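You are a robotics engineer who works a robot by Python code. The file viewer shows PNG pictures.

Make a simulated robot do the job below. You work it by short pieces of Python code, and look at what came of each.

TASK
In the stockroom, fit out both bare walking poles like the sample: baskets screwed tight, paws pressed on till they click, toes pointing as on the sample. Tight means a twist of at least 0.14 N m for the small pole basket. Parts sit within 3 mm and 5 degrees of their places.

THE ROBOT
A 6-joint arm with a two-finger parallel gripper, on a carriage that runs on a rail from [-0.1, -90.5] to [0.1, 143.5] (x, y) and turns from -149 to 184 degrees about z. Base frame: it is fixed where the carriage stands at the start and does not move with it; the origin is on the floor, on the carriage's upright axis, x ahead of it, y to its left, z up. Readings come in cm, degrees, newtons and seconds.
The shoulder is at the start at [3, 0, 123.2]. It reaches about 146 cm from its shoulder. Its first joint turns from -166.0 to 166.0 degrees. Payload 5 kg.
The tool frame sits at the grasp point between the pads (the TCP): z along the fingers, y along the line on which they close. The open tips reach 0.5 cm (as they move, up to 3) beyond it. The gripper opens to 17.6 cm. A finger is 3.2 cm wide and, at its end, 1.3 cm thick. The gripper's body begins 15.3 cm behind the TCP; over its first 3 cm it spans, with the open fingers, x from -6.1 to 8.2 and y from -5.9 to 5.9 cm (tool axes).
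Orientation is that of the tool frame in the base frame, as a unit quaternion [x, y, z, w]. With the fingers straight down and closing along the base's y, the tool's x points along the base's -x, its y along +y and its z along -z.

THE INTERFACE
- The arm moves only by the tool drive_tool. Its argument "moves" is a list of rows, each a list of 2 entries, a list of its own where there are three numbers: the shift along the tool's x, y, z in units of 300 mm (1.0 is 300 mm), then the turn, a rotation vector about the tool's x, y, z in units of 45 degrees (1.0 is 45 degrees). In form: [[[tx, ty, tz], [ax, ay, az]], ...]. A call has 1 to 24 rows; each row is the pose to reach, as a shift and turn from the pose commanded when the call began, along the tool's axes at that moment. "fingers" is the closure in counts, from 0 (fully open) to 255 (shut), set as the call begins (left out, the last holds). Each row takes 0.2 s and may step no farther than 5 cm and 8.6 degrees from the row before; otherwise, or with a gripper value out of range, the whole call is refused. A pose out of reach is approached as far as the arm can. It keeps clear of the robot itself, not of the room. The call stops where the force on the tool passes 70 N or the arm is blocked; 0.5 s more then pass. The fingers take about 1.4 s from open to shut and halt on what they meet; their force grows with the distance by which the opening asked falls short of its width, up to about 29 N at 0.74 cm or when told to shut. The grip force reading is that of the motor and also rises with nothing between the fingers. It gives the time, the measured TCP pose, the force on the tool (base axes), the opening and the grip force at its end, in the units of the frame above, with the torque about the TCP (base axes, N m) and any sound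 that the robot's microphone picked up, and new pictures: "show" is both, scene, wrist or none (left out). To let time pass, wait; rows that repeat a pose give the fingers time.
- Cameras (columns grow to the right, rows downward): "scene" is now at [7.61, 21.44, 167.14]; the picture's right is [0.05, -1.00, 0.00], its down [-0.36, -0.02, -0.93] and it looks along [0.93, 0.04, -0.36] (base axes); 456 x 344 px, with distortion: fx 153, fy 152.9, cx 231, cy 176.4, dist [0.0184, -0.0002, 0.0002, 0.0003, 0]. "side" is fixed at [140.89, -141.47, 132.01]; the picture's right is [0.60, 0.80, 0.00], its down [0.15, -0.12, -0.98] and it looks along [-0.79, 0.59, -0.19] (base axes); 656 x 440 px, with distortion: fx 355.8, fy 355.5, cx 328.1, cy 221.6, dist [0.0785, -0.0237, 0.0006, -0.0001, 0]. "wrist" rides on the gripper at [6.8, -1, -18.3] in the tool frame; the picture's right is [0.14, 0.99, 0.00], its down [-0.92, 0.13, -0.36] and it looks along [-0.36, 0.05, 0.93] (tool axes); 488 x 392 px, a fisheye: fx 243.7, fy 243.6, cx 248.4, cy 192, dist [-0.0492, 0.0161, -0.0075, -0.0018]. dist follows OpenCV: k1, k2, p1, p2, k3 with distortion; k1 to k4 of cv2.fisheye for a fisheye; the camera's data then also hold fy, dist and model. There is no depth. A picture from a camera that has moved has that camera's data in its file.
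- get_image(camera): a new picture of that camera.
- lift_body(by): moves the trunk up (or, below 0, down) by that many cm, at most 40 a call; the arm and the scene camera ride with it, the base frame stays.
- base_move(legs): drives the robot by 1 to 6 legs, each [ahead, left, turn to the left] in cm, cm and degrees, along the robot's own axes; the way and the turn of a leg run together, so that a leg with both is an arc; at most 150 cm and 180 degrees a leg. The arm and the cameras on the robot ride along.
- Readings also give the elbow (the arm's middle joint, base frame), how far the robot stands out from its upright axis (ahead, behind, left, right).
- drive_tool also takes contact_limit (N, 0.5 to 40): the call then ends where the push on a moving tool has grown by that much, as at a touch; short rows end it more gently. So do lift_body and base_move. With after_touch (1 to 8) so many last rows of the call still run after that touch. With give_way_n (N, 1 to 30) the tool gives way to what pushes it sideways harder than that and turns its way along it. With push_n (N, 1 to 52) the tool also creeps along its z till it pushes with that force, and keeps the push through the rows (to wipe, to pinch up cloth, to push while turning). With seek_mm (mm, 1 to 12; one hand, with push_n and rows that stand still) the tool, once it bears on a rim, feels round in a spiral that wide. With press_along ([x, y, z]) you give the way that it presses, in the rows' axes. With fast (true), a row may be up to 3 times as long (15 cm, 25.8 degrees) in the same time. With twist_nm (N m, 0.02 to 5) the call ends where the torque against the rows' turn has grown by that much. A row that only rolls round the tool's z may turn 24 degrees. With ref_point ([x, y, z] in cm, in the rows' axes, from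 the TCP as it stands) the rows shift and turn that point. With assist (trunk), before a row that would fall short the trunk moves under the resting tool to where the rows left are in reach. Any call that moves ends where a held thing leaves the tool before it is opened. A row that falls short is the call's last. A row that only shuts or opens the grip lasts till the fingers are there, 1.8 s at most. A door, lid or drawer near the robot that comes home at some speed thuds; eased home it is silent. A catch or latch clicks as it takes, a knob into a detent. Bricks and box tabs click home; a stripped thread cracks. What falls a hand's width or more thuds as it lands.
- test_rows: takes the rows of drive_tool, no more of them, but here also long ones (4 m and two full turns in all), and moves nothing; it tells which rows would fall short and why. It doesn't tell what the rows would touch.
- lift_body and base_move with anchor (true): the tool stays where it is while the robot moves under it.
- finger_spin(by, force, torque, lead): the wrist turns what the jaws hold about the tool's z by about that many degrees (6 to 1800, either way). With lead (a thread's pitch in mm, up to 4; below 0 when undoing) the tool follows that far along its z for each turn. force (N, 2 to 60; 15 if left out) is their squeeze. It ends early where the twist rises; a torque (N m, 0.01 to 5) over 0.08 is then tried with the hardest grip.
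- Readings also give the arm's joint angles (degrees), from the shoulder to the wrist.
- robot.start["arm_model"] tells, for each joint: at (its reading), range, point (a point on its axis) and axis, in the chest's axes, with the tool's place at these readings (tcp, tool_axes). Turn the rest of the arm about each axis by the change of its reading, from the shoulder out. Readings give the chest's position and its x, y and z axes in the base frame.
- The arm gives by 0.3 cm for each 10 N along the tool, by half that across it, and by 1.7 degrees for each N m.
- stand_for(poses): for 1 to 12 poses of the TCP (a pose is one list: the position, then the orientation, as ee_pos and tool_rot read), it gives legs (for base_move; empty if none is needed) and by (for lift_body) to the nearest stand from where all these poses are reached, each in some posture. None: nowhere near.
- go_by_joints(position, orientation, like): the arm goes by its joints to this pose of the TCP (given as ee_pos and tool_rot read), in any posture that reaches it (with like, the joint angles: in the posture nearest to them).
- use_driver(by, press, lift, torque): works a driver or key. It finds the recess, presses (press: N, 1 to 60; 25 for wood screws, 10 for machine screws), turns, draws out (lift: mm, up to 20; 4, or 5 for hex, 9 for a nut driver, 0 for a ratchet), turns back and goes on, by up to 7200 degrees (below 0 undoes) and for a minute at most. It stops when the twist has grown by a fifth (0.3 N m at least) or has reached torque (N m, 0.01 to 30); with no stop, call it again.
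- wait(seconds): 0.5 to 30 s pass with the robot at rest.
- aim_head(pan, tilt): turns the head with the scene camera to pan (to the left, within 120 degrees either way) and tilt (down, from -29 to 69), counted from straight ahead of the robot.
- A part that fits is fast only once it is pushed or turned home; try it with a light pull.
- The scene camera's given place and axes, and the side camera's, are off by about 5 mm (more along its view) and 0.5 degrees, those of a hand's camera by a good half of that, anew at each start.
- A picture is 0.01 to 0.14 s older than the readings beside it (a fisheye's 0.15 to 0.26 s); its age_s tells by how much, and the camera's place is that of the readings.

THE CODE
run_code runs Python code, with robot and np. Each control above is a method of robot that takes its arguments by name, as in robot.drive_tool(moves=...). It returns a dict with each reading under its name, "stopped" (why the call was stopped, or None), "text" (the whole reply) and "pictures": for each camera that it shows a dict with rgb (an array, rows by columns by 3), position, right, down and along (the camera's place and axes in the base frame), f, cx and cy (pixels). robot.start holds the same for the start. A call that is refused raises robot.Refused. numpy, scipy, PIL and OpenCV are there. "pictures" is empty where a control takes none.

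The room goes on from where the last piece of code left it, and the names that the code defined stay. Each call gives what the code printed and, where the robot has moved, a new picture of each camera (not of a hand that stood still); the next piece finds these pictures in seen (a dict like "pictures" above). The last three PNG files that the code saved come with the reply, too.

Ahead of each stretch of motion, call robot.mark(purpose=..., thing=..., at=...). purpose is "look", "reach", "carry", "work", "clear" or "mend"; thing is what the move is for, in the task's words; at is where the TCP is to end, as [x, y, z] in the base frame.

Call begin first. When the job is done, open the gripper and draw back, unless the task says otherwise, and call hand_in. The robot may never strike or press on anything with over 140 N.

Request:
begin()

```text
The code runs in /workdir/runs/start0.
time: 0.0
ee_pos: [13.38, 80.62, 115.22]
tool_rot: [0.0, 1.0, 0.0, 0.0]
force: [-0.6, 0.1, 0.4]
ft_torque: [-0.01, -0.03, 0.01]
gripper_width: 17.59
grip_force: 0.2
joint angles: [-82.7, 35.3, 0.0, 92.3, 0.0, 52.3, 82.7]
elbow: [8.37, 41.07, 173.46]
trunk travel left (down, up): [-19.9, 15.1]
robot x, y, heading: [-0.26, -0.04, -0.3]
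stands out: [24.7, 24.7, 166.5, 113.5]
chest position: [0.02, -0.01, 123.26]
chest axes: [[1.0, 0.0, 0.0], [0.0, 1.0, 0.0], [0.0, 0.0, 1.0]]
head pan, tilt: [2.6, 21.3]
at 0 s; pictures: scene, wrist, side
```

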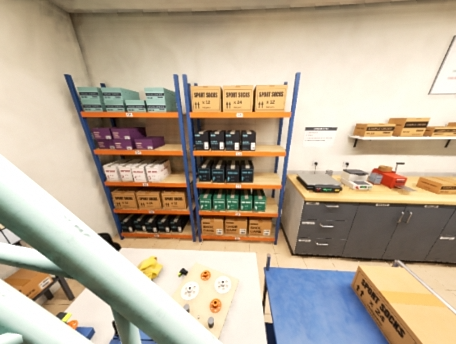

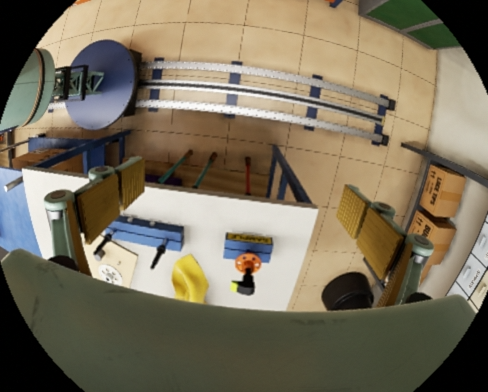

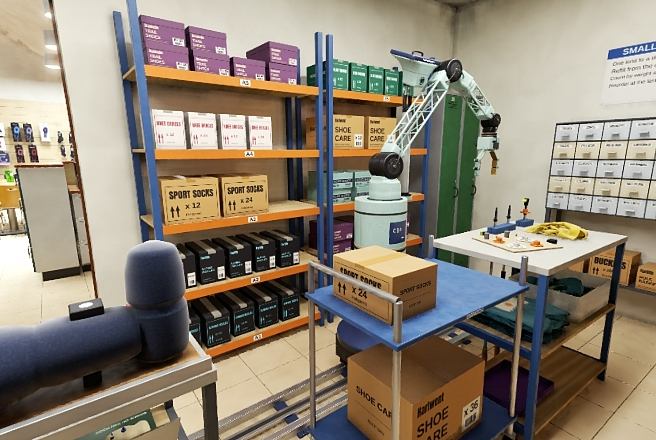

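```python
from PIL import Image
import cv2
print(robot.start.keys())
for k,v in robot.start.items():
    if k not in ('pictures','text'): print(k, v)
for c,p in robot.start['pictures'].items():
    print(c, {k:v for k,v in p.items() if k!='rgb'})
def crop(p, box, s, name):
    im=Image.fromarray(p['rgb'] if isinstance(p,dict) else p)
    if box: im=im.crop(box)
    im=im.resize((int(im.width*s),int(im.height*s)),Image.BICUBIC)
    im.save(name)
P=robot.start['pictures']
crop(P['wrist'],(60,130,340,320),4,'a.png')
crop(P['side'],(440,180,640,290),6,'b.png')
crop(P['scene'],(30,230,280,344),5,'c.png')
```

```text
dict_keys(['stopped', 'text', 'time', 'ee_pos', 'tool_rot', 'force', 'ft_torque', 'gripper_width', 'grip_force', 'joint angles', 'elbow', 'trunk travel left (down, up)', 'robot x, y, heading', 'stands out', 'chest position', 'chest axes', 'head pan, tilt', 'pictures', 'arm_model'])
stopped None
time 0.0
ee_pos [13.38, 80.62, 115.22]
tool_rot [0.0, 1.0, 0.0, 0.0]
force [-0.6, 0.1, 0.4]
ft_torque [-0.01, -0.03, 0.01]
gripper_width 17.59
grip_force 0.2
joint angles [-82.7, 35.3, 0.0, 92.3, 0.0, 52.3, 82.7]
elbow [8.37, 41.07, 173.46]
trunk travel left (down, up) [-19.9, 15.1]
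robot x, y, heading [-0.26, -0.04, -0.3]
stands out [24.7, 24.7, 166.5, 113.5]
chest position [0.02, -0.01, 123.26]
chest axes [[1.0, 0.0, 0.0], [0.0, 1.0, 0.0], [0.0, 0.0, 1.0]]
head pan, tilt [2.6, 21.3]
arm_model {'at': [-82.72, 35.31, 0.0, 92.31, 0.0, 52.35, 82.71], 'range': [[-164.0, 164.0], [-84.0, 118.0], [0.0, 0.0], [2.0, 147.0], [-164.0, 164.0], [-115.0, 115.0], [-172.0, 172.0]], 'point': [[3.0, 0.0, -17.8], [3.0, 0.0, 0.0], [4.43, 11.18, 15.9], [8.22, 40.89, 50.41], [10.08, 55.44, 44.78], [13.29, 80.57, 25.25], [13.29, 80.58, 18.25]], 'axis': [[0.0, 0.0, -1.0], [-0.9919, 0.1267, 0.0], [0.0, 0.0, 0.0], [-0.9919, 0.1267, 0.0], [0.1003, 0.7856, -0.6105], [-0.9919, 0.1266, 0.0], [0.0001, 0.0004, -1.0]], 'slides': [False, False, False, False, False, False, False], 'tcp': [13.29, 80.59, -8.05], 'tool_axes': [[-1.0, -0.0002, -0.0001], [-0.0002, 1.0, 0.0004], [0.0001, 0.0004, -1.0]]}
scene {'position': array([  7.61,  21.44, 167.14]), 'right': array([ 0.0459, -0.9989,  0.    ]), 'down': array([-0.3626, -0.0166, -0.9318]), 'along': array([ 0.9308,  0.0428, -0.3629]), 'f': 153.0, 'cx': 231.0, 'cy': 176.4, 'fy': 152.9, 'dist': array([ 0.0184, -0.0002,  0.0002,  0.0003,  0.    ]), 'model': 'radial', 'age_s': 0.099}
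wrist {'position': array([  6.53,  79.74, 133.25]), 'right': array([-0.1373,  0.9906, -0.    ]), 'down': array([0.9229, 0.1279, 0.3631]), 'along': array([ 0.3597,  0.0499, -0.9318]), 'f': 243.7, 'cx': 248.4, 'cy': 192.0, 'fy': 243.6, 'dist': array([-0.0492,  0.0161, -0.0075, -0.0018]), 'model': 'fisheye', 'age_s': 0.211}
side {'position': array([ 140.89, -141.47,  132.01]), 'right': array([0.5976, 0.8018, 0.    ]), 'down': array([ 0.1544, -0.115 , -0.9813]), 'along': array([-0.7868,  0.5864, -0.1925]), 'f': 355.8, 'cx': 328.1, 'cy': 221.6, 'fy': 355.5, 'dist': array([ 0.0785, -0.0237,  0.0006, -0.0001,  0.    ]), 'model': 'radial', 'age_s': 0.107}
at 0 s; pictures: a.png, b.png, c.png
```

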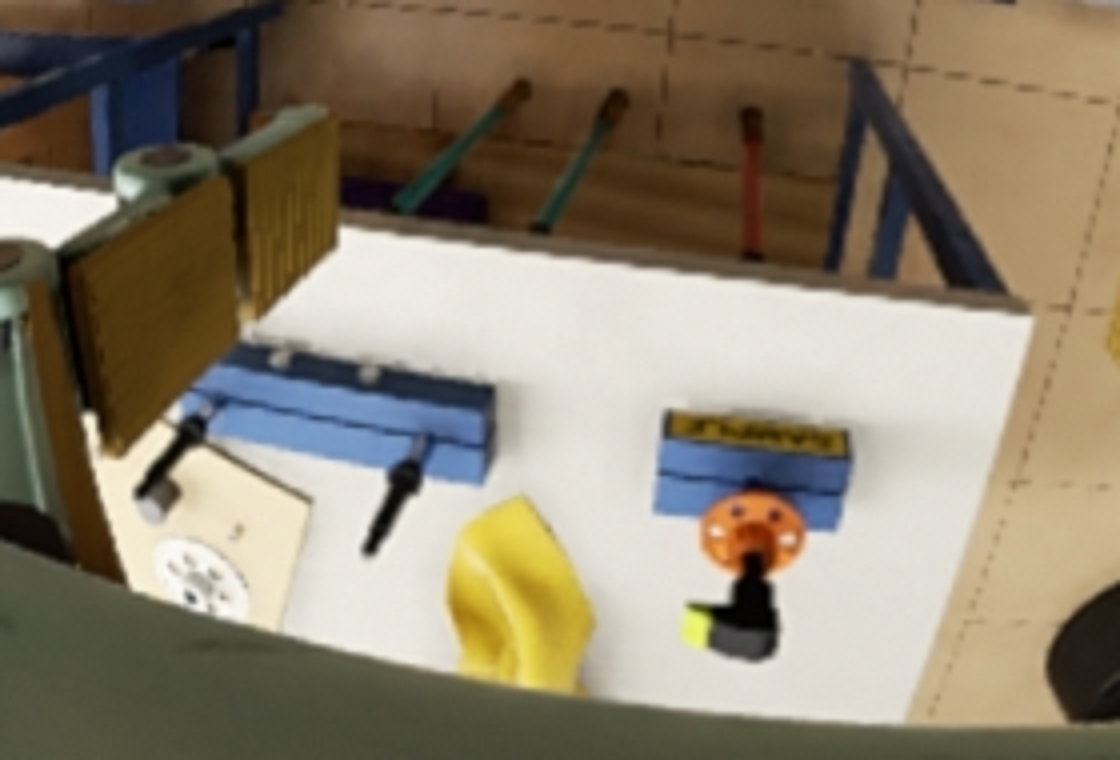

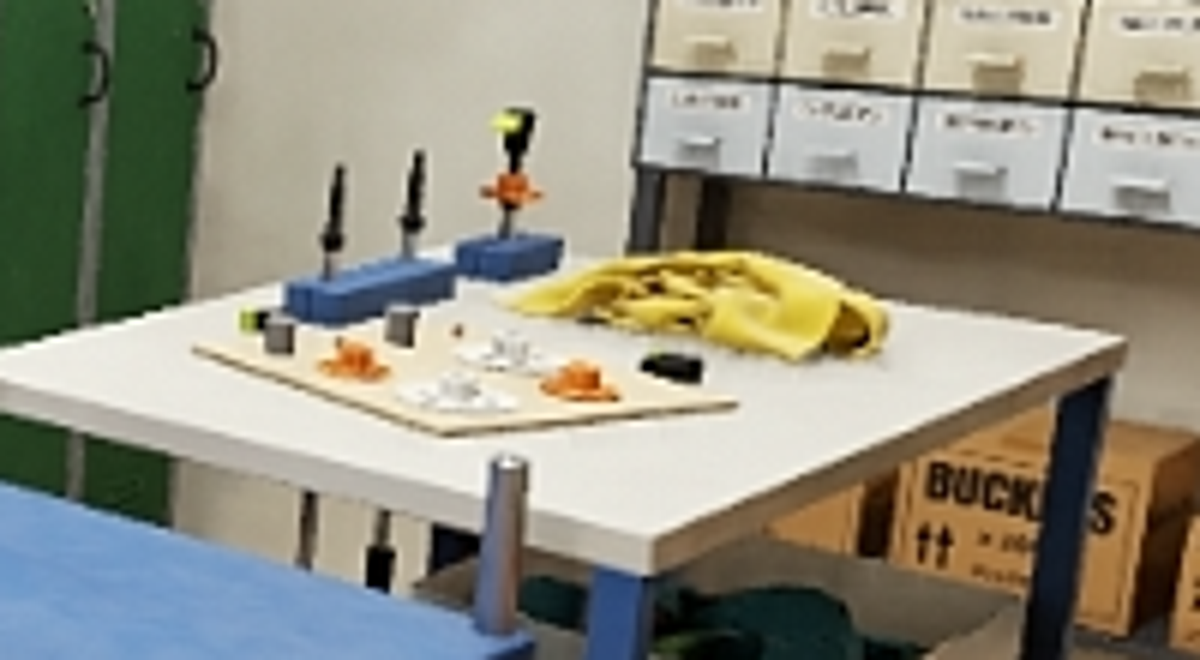

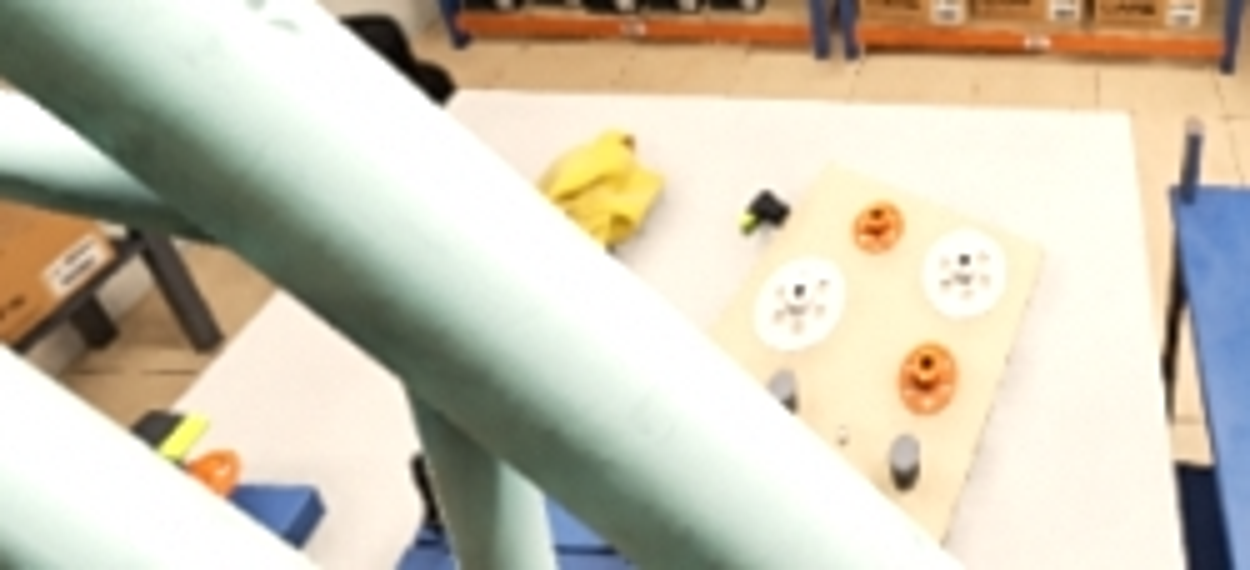

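```python
from scipy.spatial.transform import Rotation as R, Slerp
from scipy.optimize import least_squares
def K(p): return np.array([[p['f'],0,p['cx']],[0,p['fy'],p['cy']],[0,0,1.]])
def Rc(p):
    M=np.array([p['right'],p['down'],p['along']],float).T
    u,s,vt=np.linalg.svd(M); return u@vt
def ray(p,uv):
    uv=np.array(uv,float).reshape(-1,1,2)
    if p['model']=='fisheye': n=cv2.fisheye.undistortPoints(uv,K(p),np.array(p['dist'],float))
    else: n=cv2.undistortPoints(uv,K(p),np.array(p['dist'],float))
    n=n.reshape(-1,2); d=np.c_[n,np.ones(len(n))]@Rc(p).T
    d/=np.linalg.norm(d,axis=1)[:,None]
    return d[0] if len(d)==1 else d
def proj(p,X):
    X=np.array(X,float).reshape(-1,3); c=(X-np.array(p['position']))@Rc(p)
    if p['model']=='fisheye':
        r=np.hypot(c[:,0],c[:,1]); th=np.arctan2(r,c[:,2]); k=p['dist']
        td=th*(1+k[0]*th**2+k[1]*th**4+k[2]*th**6+k[3]*th**8)
        s=td/np.maximum(r,1e-9)
        o=np.c_[p['f']*c[:,0]*s+p['cx'],p['fy']*c[:,1]*s+p['cy']]
    else:
        o=cv2.projectPoints(c.reshape(-1,1,3),np.zeros(3),np.zeros(3),K(p),np.array(p['dist'],float))[0].reshape(-1,2)
    return o[0] if len(o)==1 else o
def onz(p,uv,z):
    d=ray(p,uv); o=np.array(p['position'])
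    if d.ndim==1: return o+d*(z-o[2])/d[2]
    return o+d*((z-o[2])/d[:,2])[:,None]
def tri(*obs):
    A=np.zeros((3,3));b=np.zeros(3)
    for p,uv in obs:
        d=ray(p,uv);M=np.eye(3)-np.outer(d,d);A+=M;b+=M@np.array(p['position'])
    X=np.linalg.solve(A,b)
    return X.round(2),[np.round(proj(p,X)-uv,1) for p,uv in obs]
np.set_printoptions(precision=3,suppress=True)
W=lambda x,y:(60+x/4-.5,130+y/4-.5)
S=lambda x,y:(440+x/6-.5,180+y/6-.5)
C=lambda x,y:(30+x/5-.5,230+y/5-.5)
print('tipA',tri((P['wrist'],W(143,490)),(P['side'],S(340,165))))
print('tipB',tri((P['wrist'],W(369,550)),(P['side'],S(419,150)),(P['scene'],C(418,458))))
print('collarA',tri((P['wrist'],W(193,428)),(P['side'],S(332,240))))
print('collarB',tri((P['wrist'],W(404,475)),(P['side'],S(413,222))))
print('sample basket',tri((P['wrist'],W(753,533)),(P['side'],S(512,192))))
print('sample toe',tri((P['wrist'],W(697,628)),(P['side'],S(505,123)),(P['scene'],C(187,437))))
print('basket1',tri((P['scene'],C(927,378)),(P['side'],S(354,368))))
print('basket2',tri((P['scene'],C(879,228)),(P['side'],S(580,390))))
print('paw far',tri((P['scene'],C(768,208)),(P['side'],S(675,368))))
print('grey1',tri((P['scene'],C(905,447)),(P['side'],S(280,320))))
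print('grey2',tri((P['scene'],C(782,380)),(P['side'],S(402,310)),(P['wrist'],W(153,508))))
print('table corner',tri((P['scene'],C(1128,114)),(P['side'],S(655,540))))
print('white',tri((P['scene'],C(799,290)),(P['side'],S(512,335)),(P['wrist'],W(191,598))))
```

```text
tipA (array([ 36.21,  53.46, 100.94]), [array([0.9, 2.2]), array([-0.9,  0.2])])
tipB (array([ 37.79,  64.88, 100.5 ]), [array([-4. ,  4.7]), array([-0.6,  2. ]), array([-3.9,  1.5])])
collarA (array([36.68, 52.7 , 94.02]), [array([0.6, 1.3]), array([-0.6,  0.1])])
collarB (array([37.01, 65.87, 94.2 ]), [array([1. , 2.8]), array([-1.1,  0.4])])
sample basket (array([37.11, 84.13, 95.08]), [array([1.4, 4.1]), array([-1.5,  0.8])])
sample toe (array([ 37.87,  80.8 , 101.93]), [array([-3.6,  4.8]), array([-0.5,  1.7]), array([-4.4,  1.5])])
basket1 (array([51.33, 30.81, 87.92]), [array([-0.2, -0.5]), array([-0.4,  0.1])])
basket2 (array([65.18, 38.08, 87.78]), [array([-0.2, -0.8]), array([-0.8,  0.4])])
paw far (array([66.72, 50.66, 88.03]), [array([-0.1, -0.7]), array([-0.7,  0.4])])
grey1 (array([44.68, 31.4 , 90.79]), [array([0.1, 0.2]), array([ 0.1, -0. ])])
grey2 (array([48.53, 43.65, 89.93]), [array([-1.9,  2.2]), array([-0.1,  1.5]), array([-2.5,  3.4])])
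table corner (array([82.71,  9.49, 85.96]), [array([-0.1, -0.3]), array([-0.5,  0.2])])
white (array([56.92, 44.7 , 89.19]), [array([-1.4,  0.7]), array([-0.6,  1.5]), array([-1.8,  2.4])])
at 0 s; pictures: none, as the robot has not moved
```

```python
from scipy.interpolate import CubicSpline, PchipInterpolator, make_interp_spline
last=robot.start
LOG=[]
def pose(r=None):
    r=r or last
    return np.array(r['ee_pos'],float),R.from_quat(r['tool_rot'])
def rep(r):
    global last
    last=r
    print('t',r['time'],'pos',r['ee_pos'],'rot',r['tool_rot'],'F',r['force'],'T',r['ft_torque'],'w',r['gripper_width'],'gf',r['grip_force'],'\n  q',r['joint angles'],'stopped:',r['stopped'])
    for k in r:
        if k not in robot.start: print('  ',k,':',r[k])
    return r
def rows_from(poses,p0=None,R0=None):
    if p0 is None: p0,R0=pose()
    return [[(R0.inv().apply(p-p0)/30).tolist(),(np.degrees((R0.inv()*Q).as_rotvec())/45).tolist()] for p,Q in poses]
def path(way,v=4.2,w=7.8,p0=None,R0=None,nmin=3):
    """way: list of (pos,rot); smooth path through them, eased at both ends"""
    if p0 is None: p0,R0=pose()
    Ps=[p0]+[np.array(a,float) for a,_ in way]; Rs=[R0]
    for _,b in way: Rs.append(Rs[-1] if b is None else b)
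    seg=[max(np.linalg.norm(Ps[i+1]-Ps[i])/v,np.degrees((Rs[i].inv()*Rs[i+1]).magnitude())/w,1e-3) for i in range(len(way))]
    t=np.r_[0,np.cumsum(seg)]
    f=PchipInterpolator(t,np.array(Ps)); g=Slerp(t,R.concatenate(Rs))
    tt=np.linspace(0,t[-1],600); pp=f(tt); rr=g(tt)
    ds=np.maximum(np.linalg.norm(np.diff(pp,axis=0),axis=1)/v,np.degrees((rr[:-1].inv()*rr[1:]).magnitude())/w)+1e-9
    s=np.r_[0,np.cumsum(ds)]
    n=max(nmin,int(np.ceil(s[-1]+1.7)))
    while True:
        k=np.arange(n); st=np.minimum(1,np.minimum((k+1)/2.6,(n-k)/2.6))
        if st.sum()>=s[-1]: break
        n+=1
    u=np.clip(np.interp(np.cumsum(st)/st.sum()*s[-1],s,tt),0,t[-1])
    return [(f(x),g(x)) for x in u]
def go(way,v=4.2,w=7.8,nmin=3,**kw):
    ps=path(way,v,w,nmin=nmin)
    p0,R0=pose()
    while ps:
        ch,ps=ps[:24],ps[24:]
        k=dict(kw)
        if ps: k.pop('show',None)
        r=robot.drive_tool(moves=rows_from(ch,p0,R0),**k)
        p0,R0=ch[-1]
        if r['stopped']: break
    return rep(r)
def down(yaw): return R.from_euler('z',yaw,degrees=True)*R.from_quat([0,1,0,0])
def snap(cam='wrist',n=4):
    ps=[robot.get_image(camera=cam)['pictures'][cam] for _ in range(n)]
    p=dict(ps[-1]); p['rgb']=np.mean([q['rgb'].astype(float) for q in ps],0).round().astype(np.uint8)
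    p['tcp']=pose(); p['w']=last['gripper_width']
    return p
V={}
V['w0']=snap(); V['s0']=snap('side'); V['c0']=snap('scene')
robot.mark(purpose='reach',thing='small pole basket',at=[51.3,30.8,92])
r=go([([28,77,111],down(0))],fingers=170)
V['w1']=snap()
crop(V['w1'],None,2.5,'a.png')
```

```text
t 1.8 pos [27.84, 76.99, 111.02] rot [-0.002, 1.0, 0.001, -0.001] F [-1.1, 0.2, 0.1] T [0.01, -0.03, 0.01] w 5.89 gf 0.0 
  q [-72.1, 37.1, 0.0, 94.6, 0.1, 48.2, 71.8] stopped: None
   joints allow a turn about the tool's z of : [100.0, -240.0]
at 2 s; pictures: scene, wrist, side, a.png
```

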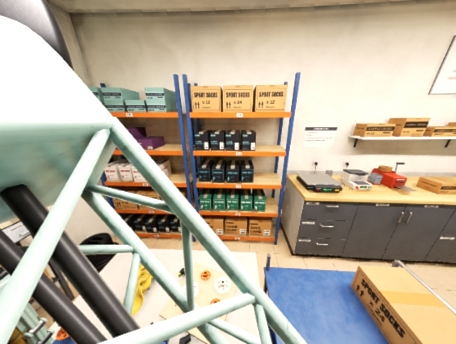

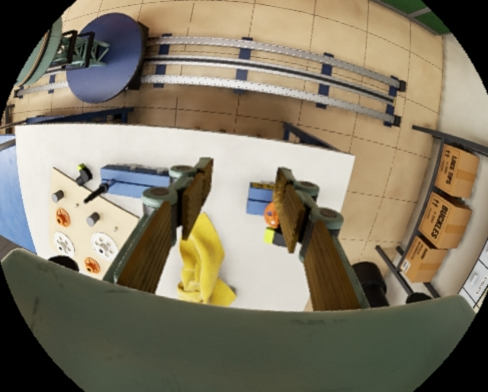

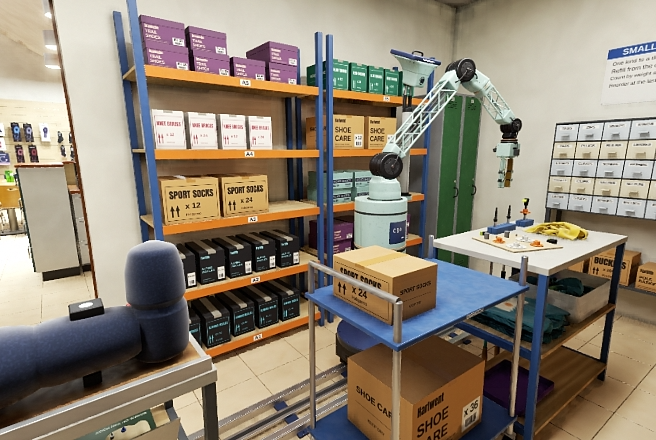

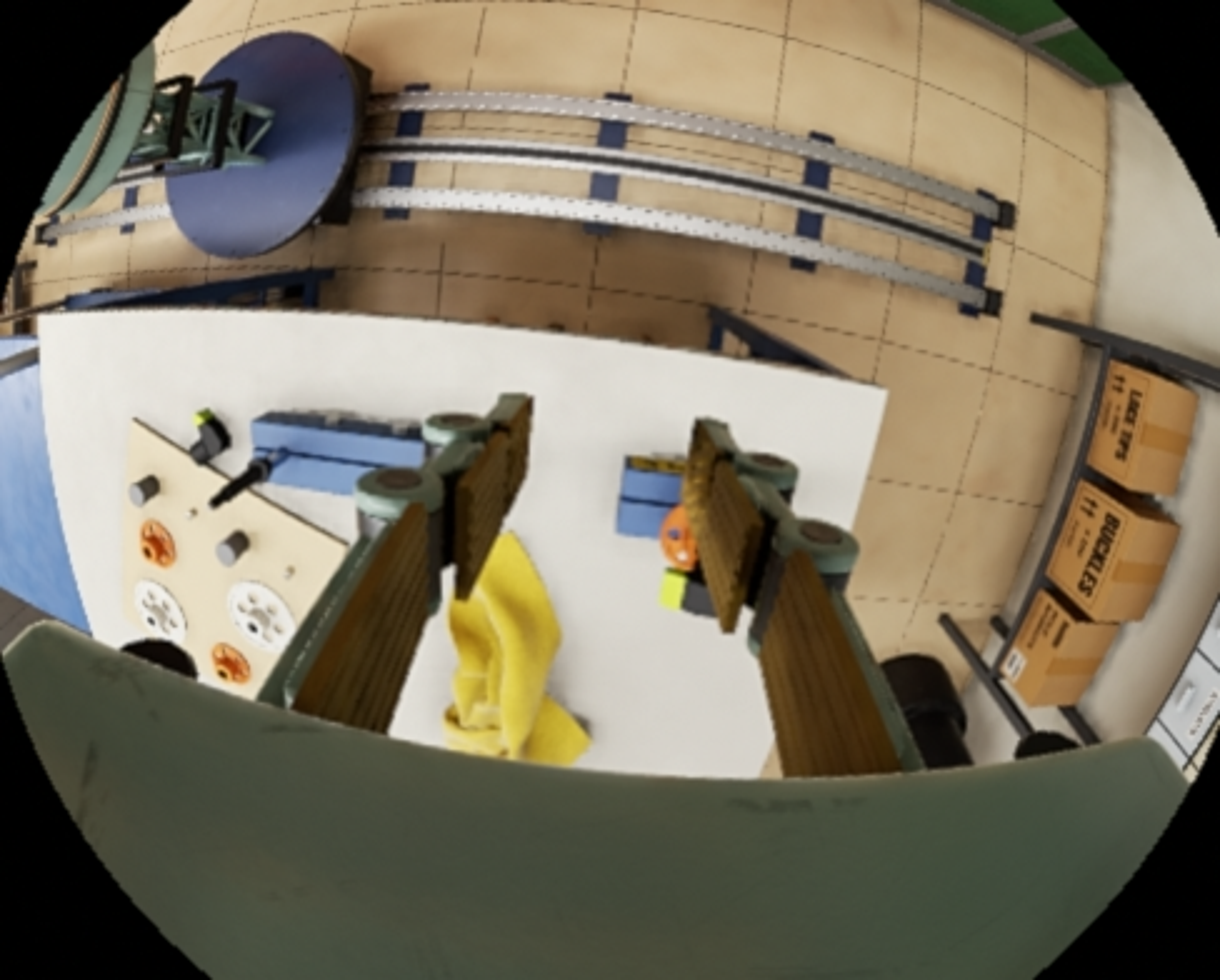

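```python
r=go([([33,67,108],down(0))])
V['w2']=snap()
r=go([([37,53.5,107],down(0))])
V['w3']=snap()
crop(V['w2'],(20,100,470,330),3,'a.png')
crop(V['w3'],(20,100,470,330),3,'b.png')
```

```text
t 3.2 pos [32.95, 67.03, 108.23] rot [0.003, 1.0, 0.002, -0.001] F [-0.8, 0.1, 0.4] T [0.02, 0.04, 0.01] w 5.89 gf 0.1 
  q [-65.8, 33.7, 0.0, 106.7, 0.2, 39.5, 65.9] stopped: None
   joints allow a turn about the tool's z of : [100.0, -240.0]
t 4.9 pos [37.14, 53.27, 106.77] rot [-0.003, 1.0, -0.001, -0.001] F [-0.2, -0.1, -0.3] T [-0.01, 0.02, -0.02] w 5.89 gf 0.1 
  q [-57.3, 28.8, 0.0, 120.2, 0.1, 31.2, 57.0] stopped: None
   joints allow a turn about the tool's z of : [110.0, -230.0]
at 5 s; pictures: scene, wrist, side, a.png, b.png
```

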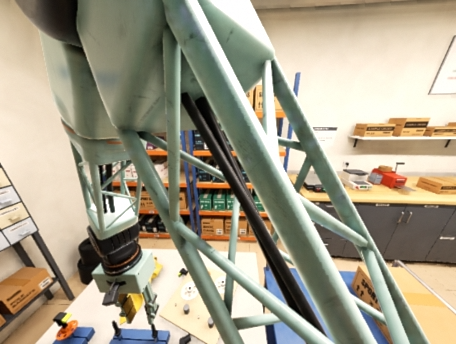

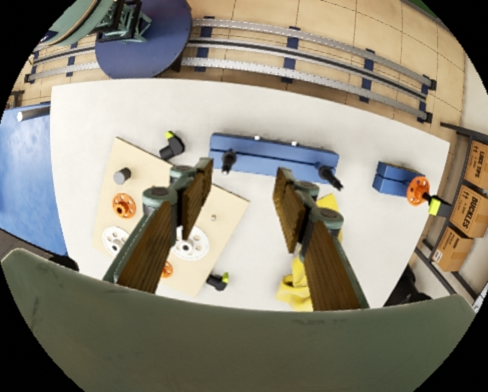

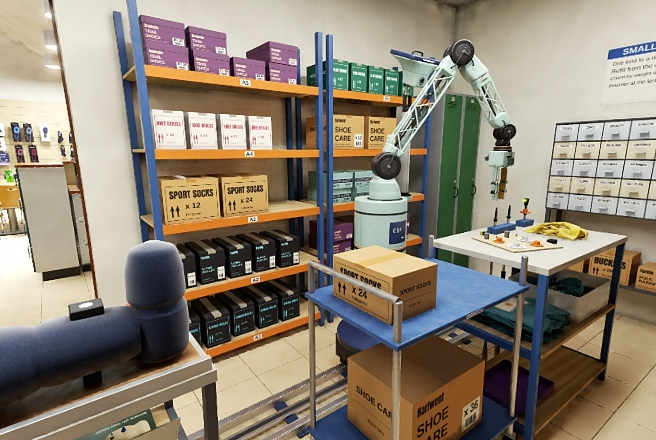

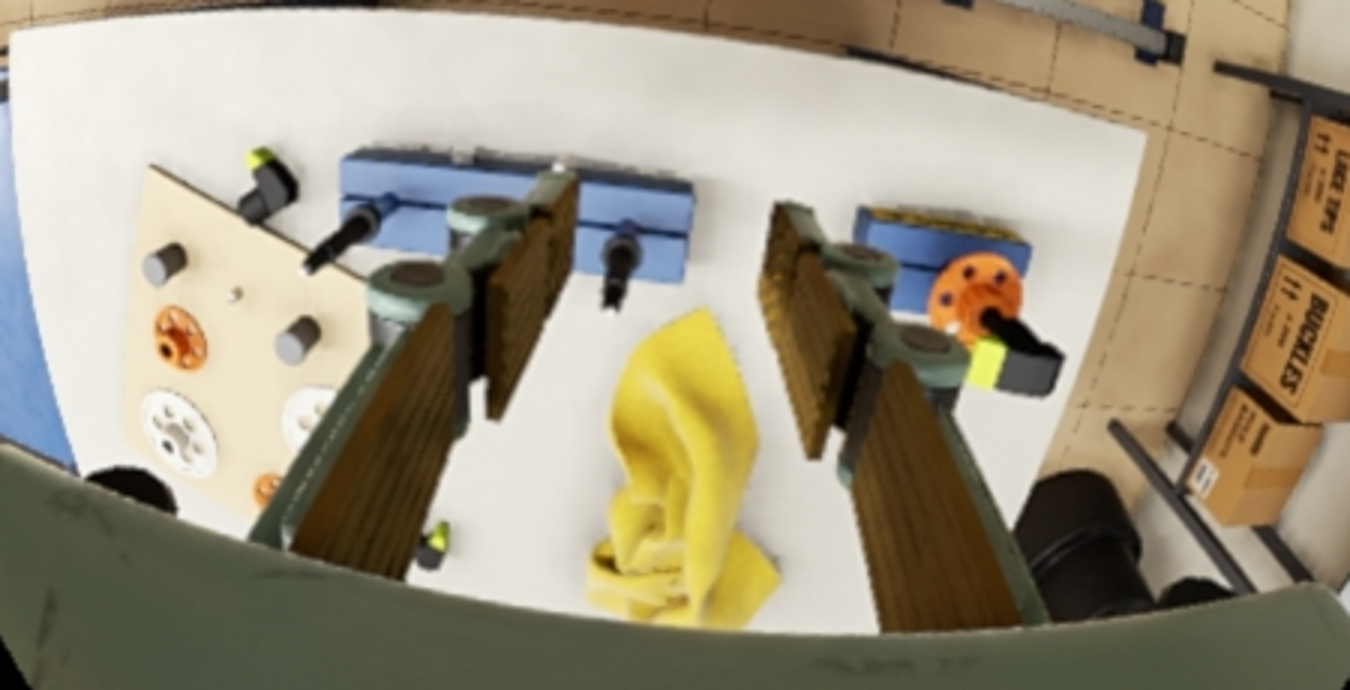

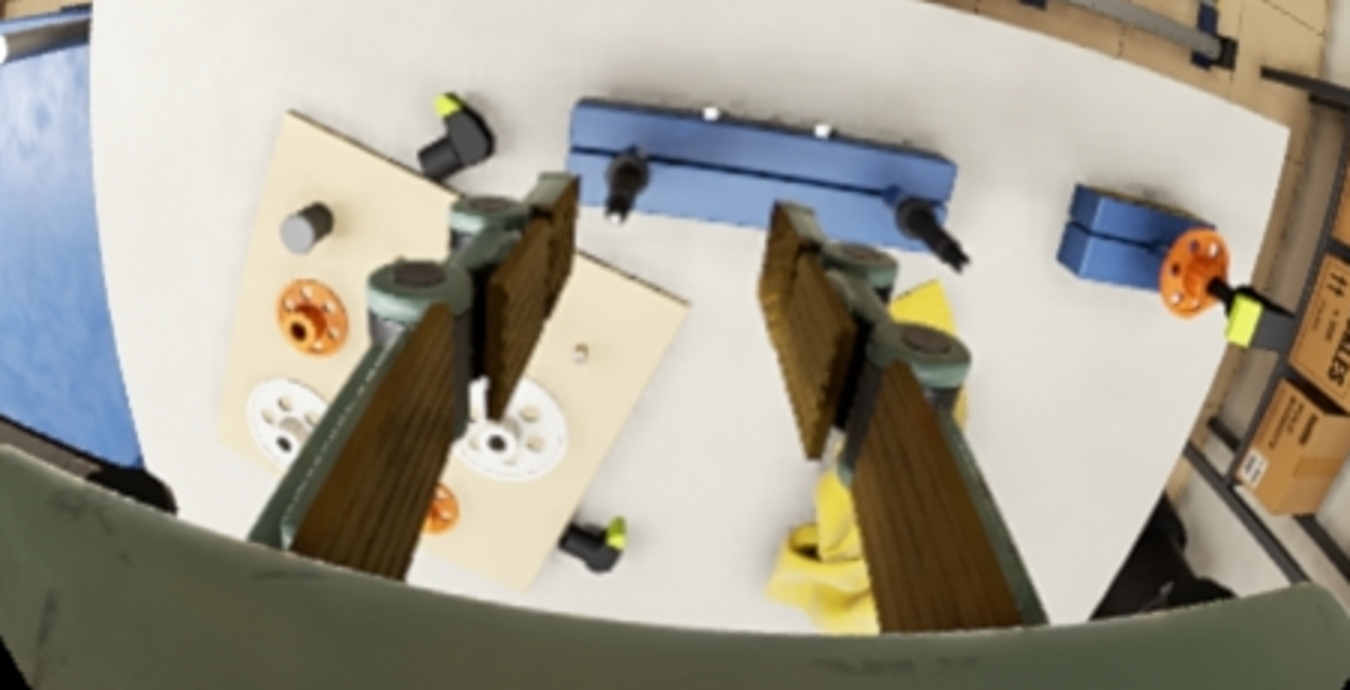

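```python
from PIL import ImageDraw
V['c3']=snap('scene'); V['s3']=snap('side')
def tile(p,c,h=20,s=12,gam=0.7,marks=None,label=''):
    x0,y0=int(round(c[0]))-h,int(round(c[1]))-h
    a=(255*(p['rgb']/255.)**gam).astype(np.uint8)
    im=Image.fromarray(a).crop((x0,y0,x0+2*h,y0+2*h)).resize((2*h*s,2*h*s),Image.BICUBIC)
    d=ImageDraw.Draw(im)
    st=5 if h<=20 else 10
    for x in range(x0,x0+2*h):
        if x%st==0: X=(x-x0+.5)*s; d.line([X,0,X,8],fill='red'); d.text((X-8,10),str(x),fill='red')
    for y in range(y0,y0+2*h):
        if y%st==0: Y=(y-y0+.5)*s; d.line([0,Y,8,Y],fill='red'); d.text((10,Y-5),str(y),fill='red')
    if marks is not None:
        for m in marks:
            m=np.array(m).reshape(-1,2); q=(m-[x0,y0]+.5)*s
            if len(q)==1: X,Y=q[0]; d.line([X-5,Y,X+5,Y],fill='cyan'); d.line([X,Y-5,X,Y+5],fill='cyan')
            else: d.line([tuple(k) for k in q],fill='cyan')
    d.text((40,im.height-14),label+f' x0={x0} y0={y0} s={s}',fill='magenta')
    return im
def sheet(ts,name,cols=3):
    w=max(t.width for t in ts);h=max(t.height for t in ts);rows=-(-len(ts)//cols)
    im=Image.new('RGB',(w*min(cols,len(ts)),h*rows))
    for i,t in enumerate(ts): im.paste(t,((i%cols)*w,(i//cols)*h))
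    im.save(name)
A0=[36.5,52.5,98];B0=[36.6,65.5,98]
sheet([tile(V[k],proj(V[k],A0),label='A '+k) for k in('w1','w2','w3')]+[tile(V[k],proj(V[k],B0),label='B '+k) for k in('w0','w2','w3')],'a.png')
S0=[36.8,83,99]
sheet([tile(V[k],proj(V[k],S0),h=30,s=8,label='S '+k) for k in('w0','w1','w2','w3','c3')]+[tile(V['s0'],proj(V['s0'],S0),h=20,s=12)],'b.png')
crop(V['c3'],(40,250,240,344),7,'c.png')
```

```text
at 5 s; pictures: a.png, b.png, c.png
```

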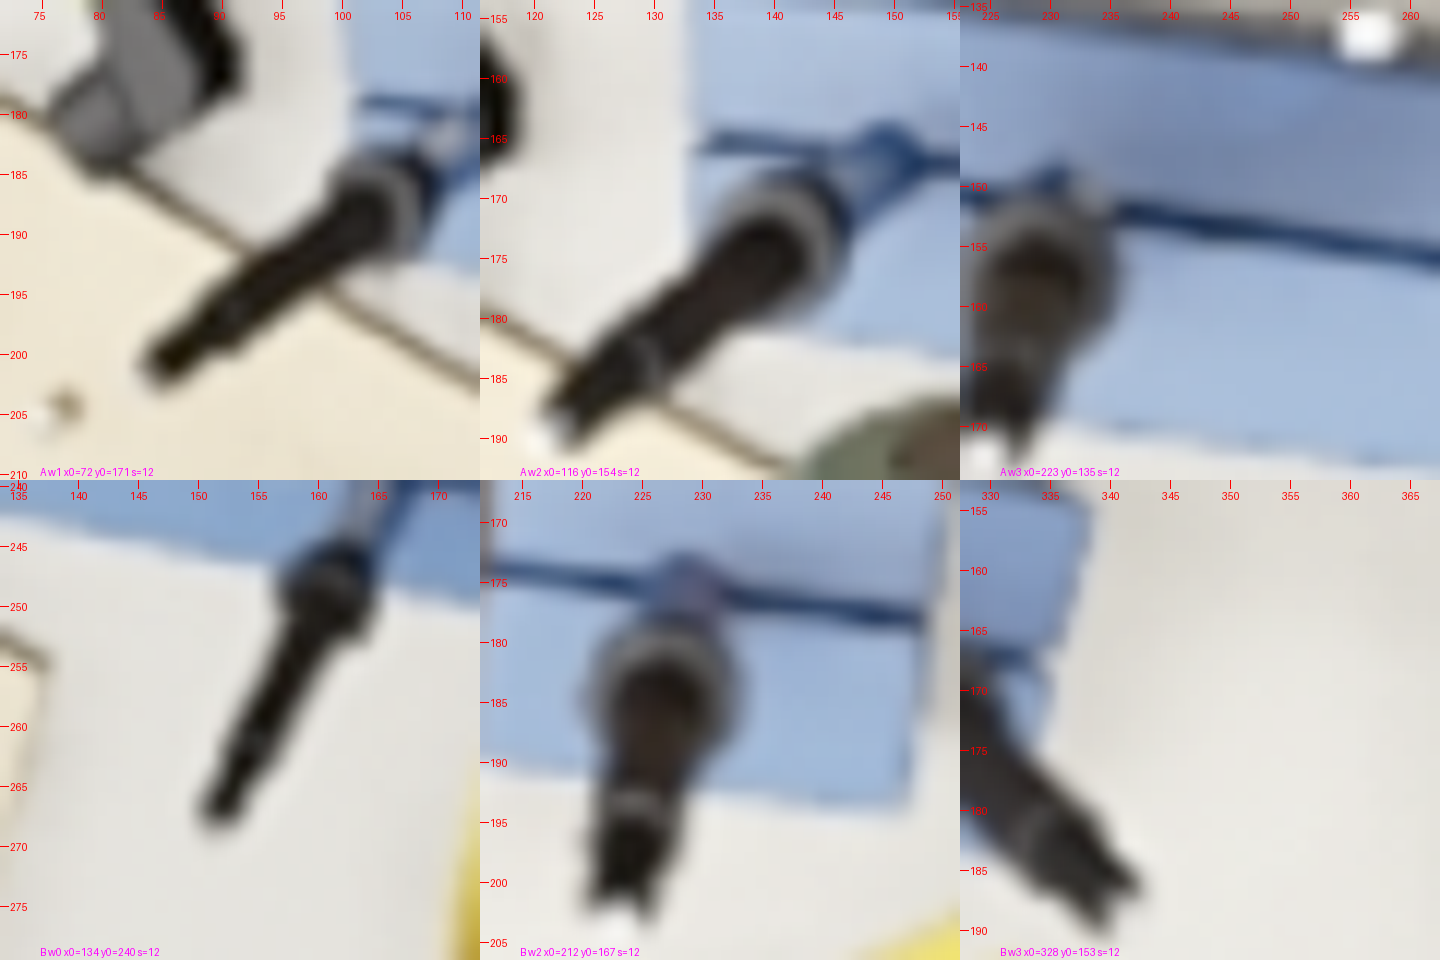

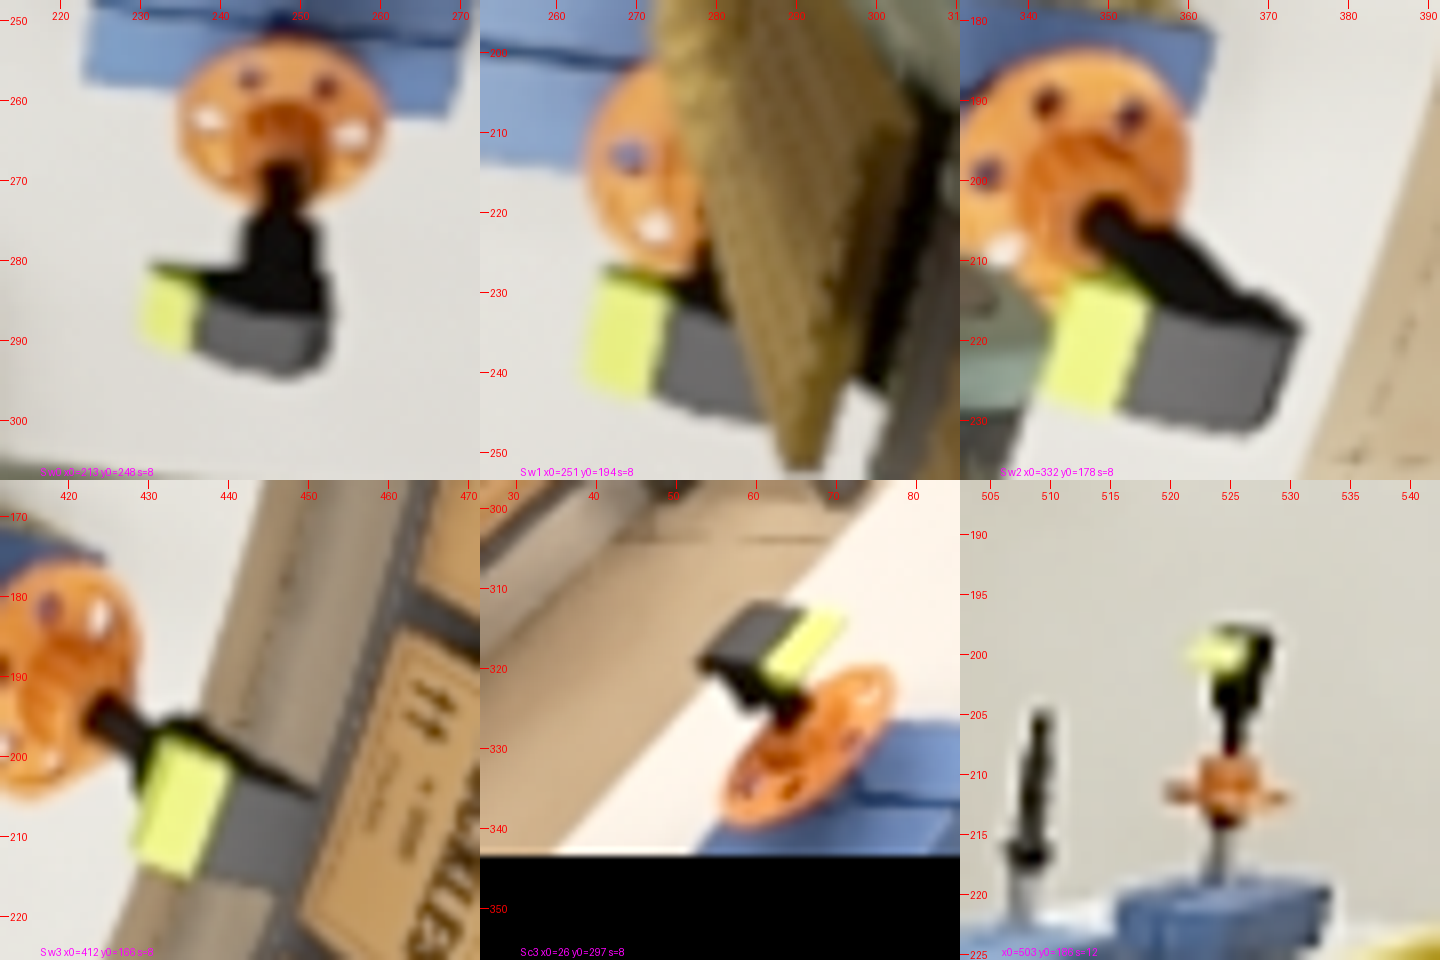

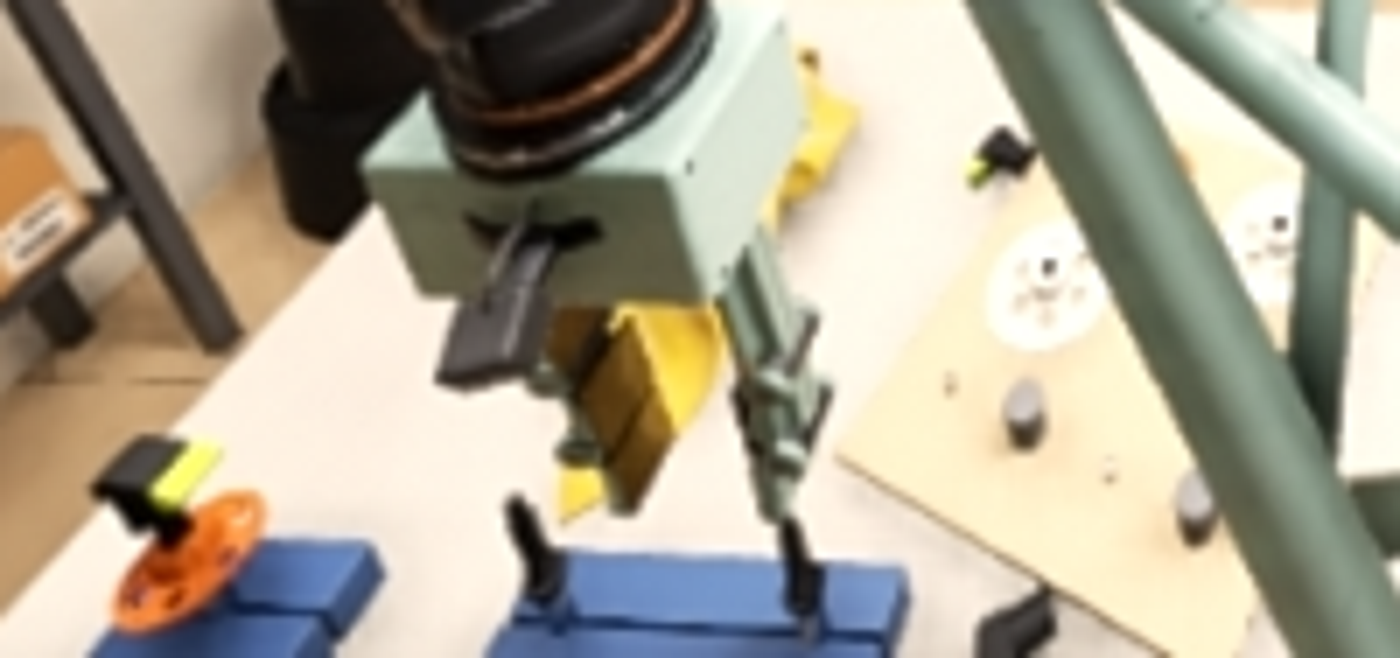

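```python
for k in ('w0','w1','w2','w3'):
    p=V[k]; t,Q=p['tcp']; print(k,p['position'],Q.inv().apply(p['position']-t),Q.inv().apply(p['right']),Q.inv().apply(p['along']),p['age_s'])
print(tri((V['w1'],(83.6,202.2)),(V['w2'],(120.8,189.8)),(V['w3'],(224.8,172.4))))
print(tri((V['w0'],(151.2,268.5)),(V['w2'],(222.8,203)),(V['w3'],(341.2,188.7))))
print('collars')
print(tri((V['w1'],(102.6,188.3)),(V['w2'],(139.7,174.8)),(V['w3'],(229.4,157.5))))
print(tri((V['w0'],(160.3,249.5)),(V['w2'],(226.7,184.5))))
c3=lambda x,y:(40+x/7-.5,250+y/7-.5)
print(tri((V['c3'],c3(516,497)),(V['s0'],(509.2,204.5))))
print(tri((V['c3'],c3(789,520)),(V['s0'],S(340,165))))
crop(V['w3'],(130,140,350,310),6,'a.png')
```

```text
w0 [  6.53  79.74 133.25] [  6.85  -0.88 -18.03] [0.137 0.991 0.   ] [-0.36   0.05   0.932] 0.211
w1 [ 21.06  76.08 129.21] [  6.82   -0.846 -18.178] [0.139 0.99  0.002] [-0.359  0.049  0.932] 0.219
w2 [ 26.14  65.99 126.24] [  6.84   -1.009 -18.   ] [0.14  0.99  0.001] [-0.36   0.05   0.932] 0.235
w3 [ 30.52  52.32 124.75] [  6.662  -0.946 -17.965] [ 0.136  0.991 -0.   ] [-0.359  0.05   0.932] 0.225
(array([38.5 , 50.72, 98.88]), [array([-0.7,  0.5]), array([ 1.2, -0.6]), array([-0.5, -0. ])])
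(array([38.58, 64.74, 98.55]), [array([-0.6, -0. ]), array([ 1.5, -0.3]), array([-0.6,  0.4])])
collars
(array([38.44, 50.72, 92.23]), [array([-0.7,  0.1]), array([ 1.2, -0.8]), array([-0.4,  0.7])])
(array([38.8 , 64.54, 91.38]), [array([-0.2, -0.2]), array([0.3, 0.3])])
(array([ 38.25,  63.55, 101.61]), [array([-0. , -1.4]), array([-0.7,  0.4])])
(array([ 38.06,  49.94, 101.36]), [array([-0.3, -2. ]), array([-1. ,  0.5])])
at 5 s; pictures: a.png
```

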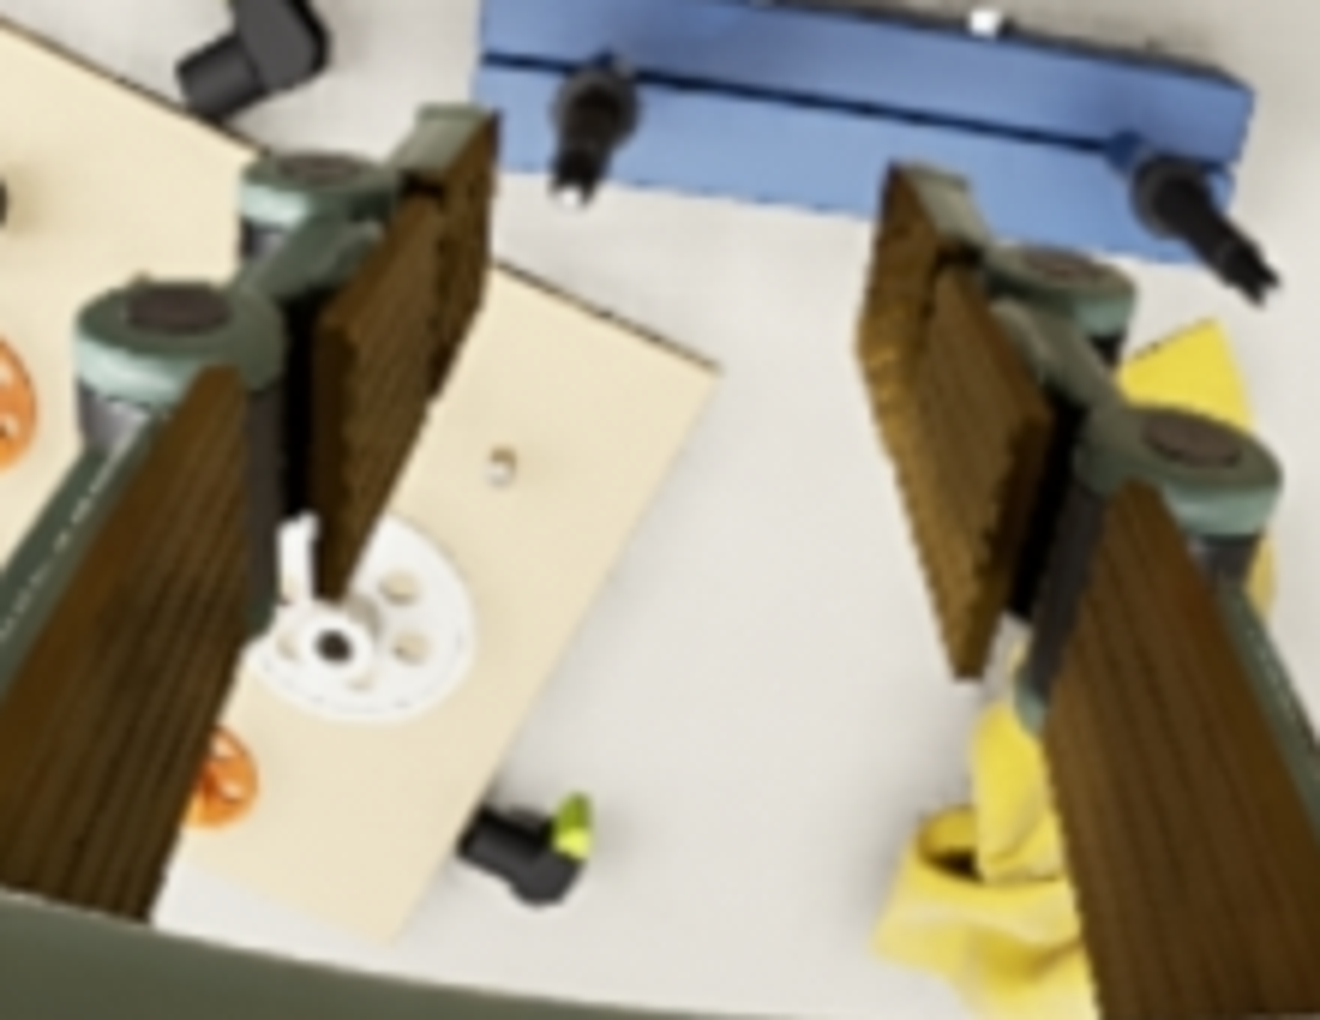

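```python
f3=lambda x,y:(20+x/3-.5,100+y/3-.5)
f25=lambda x,y:(x/2.5-.5,y/2.5-.5)
print('b1 hole',tri((V['w1'],f25(148,549)),(V['w2'],f3(168,348)),(V['w3'],f3(299,331))))
print('board c1',tri((V['w1'],f25(134,419)),(V['w2'],f3(150,166)),(V['w3'],f3(290,112))))
print('table c',tri((V['w1'],f25(887,390)),(V['w2'],f3(1145,133)),(V['w3'],f3(1289,128)),(V['w0'],W(1032,316))))
print('grey',tri((V['w1'],f25(138,493)),(V['w2'],f3(158,269)),(V['w3'],f3(298,234))))
print('white hole',tri((V['w1'],f25(253,628)),(V['w3'],f3(497,443)),(V['w0'],W(191,598))))
print('peg',tri((V['w1'],f25(190,514)),(V['w2'],f3(231,296))))
print('paw1 toe',tri((V['w1'],f25(203,418)),(V['w2'],f3(259,159)),(V['w3'],f3(447,104))))
print('paw2 toe',tri((V['w2'],f3(438,543)),(V['w3'],f3(615,541))))
def ortho(p,c,z,h=5,s=48,gam=0.75,marks=None,label=''):
    # picture: right=+y, down=+x
    g=(np.arange(int(2*h*s))+.5)/s-h
    X,Y=np.meshgrid(c[0]+g,c[1]+g,indexing='ij')
    uv=proj(p,np.c_[X.ravel(),Y.ravel(),np.full(X.size,z)]).astype(np.float32).reshape(*X.shape,2)
    a=(255*(p['rgb']/255.)**gam).astype(np.uint8)
    im=Image.fromarray(cv2.remap(a,uv[...,0],uv[...,1],cv2.INTER_CUBIC)); d=ImageDraw.Draw(im)
    for x in range(int(np.ceil(c[0]-h)),int(c[0]+h)+1): Yp=(x-c[0]+h)*s; d.line([0,Yp,8,Yp],fill='red'); d.text((10,Yp-5),str(x),fill='red')
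    for y in range(int(np.ceil(c[1]-h)),int(c[1]+h)+1): Xp=(y-c[1]+h)*s; d.line([Xp,0,Xp,8],fill='red'); d.text((Xp-5,10),str(y),fill='red')
    for m in marks or []:
        m=np.array(m,float).reshape(-1,3); o=np.array(p['position']); m=o+(m-o)*((z-o[2])/(m[:,2]-o[2]))[:,None]
        q=np.c_[(m[:,1]-c[1]+h)*s,(m[:,0]-c[0]+h)*s]
        if len(q)==1: Xp,Yp=q[0]; d.line([Xp-5,Yp,Xp+5,Yp],fill='cyan'); d.line([Xp,Yp-5,Xp,Yp+5],fill='cyan')
        else: d.line([tuple(k) for k in q],fill='cyan')
    d.text((40,im.height-14),label+f' z={z}',fill='magenta')
    return im
sheet([ortho(V[k],(38.6,82),100.3,h=4,s=60,label=k) for k in ('w0','w1','w2','w3')],'a.png',2)
```

```text
b1 hole (array([52.16, 30.  , 86.85]), [array([-0.1,  0.6]), array([ 0.3, -0.1]), array([-0.2, -0.7])])
board c1 (array([38.55, 28.55, 84.65]), [array([-0.4,  0.3]), array([ 0.7, -0.5]), array([-0.3,  0.2])])
table c (array([27.59, 99.01, 83.18]), [array([-1.1,  0.1]), array([ 1.1, -0. ]), array([-0.1,  0.5]), array([ 0.1, -0.6])])
grey (array([45.33, 30.73, 87.4 ]), [array([-0. ,  0.5]), array([ 0.2, -0.4]), array([-0.2, -0.3])])
white hole (array([58.08, 43.96, 86.97]), [array([ 0. , -0.4]), array([0.1, 0.5]), array([-0.1, -0. ])])
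peg (array([48.85, 34.4 , 82.95]), [array([-0., -0.]), array([0., 0.])])
paw1 toe (array([37.31, 39.47, 85.05]), [array([-0.4,  0.1]), array([ 0.7, -0.5]), array([-0.2,  0.5])])
paw2 toe (array([65.6 , 52.23, 86.3 ]), [array([-0. , -0.2]), array([0. , 0.3])])
at 5 s; pictures: a.png
```

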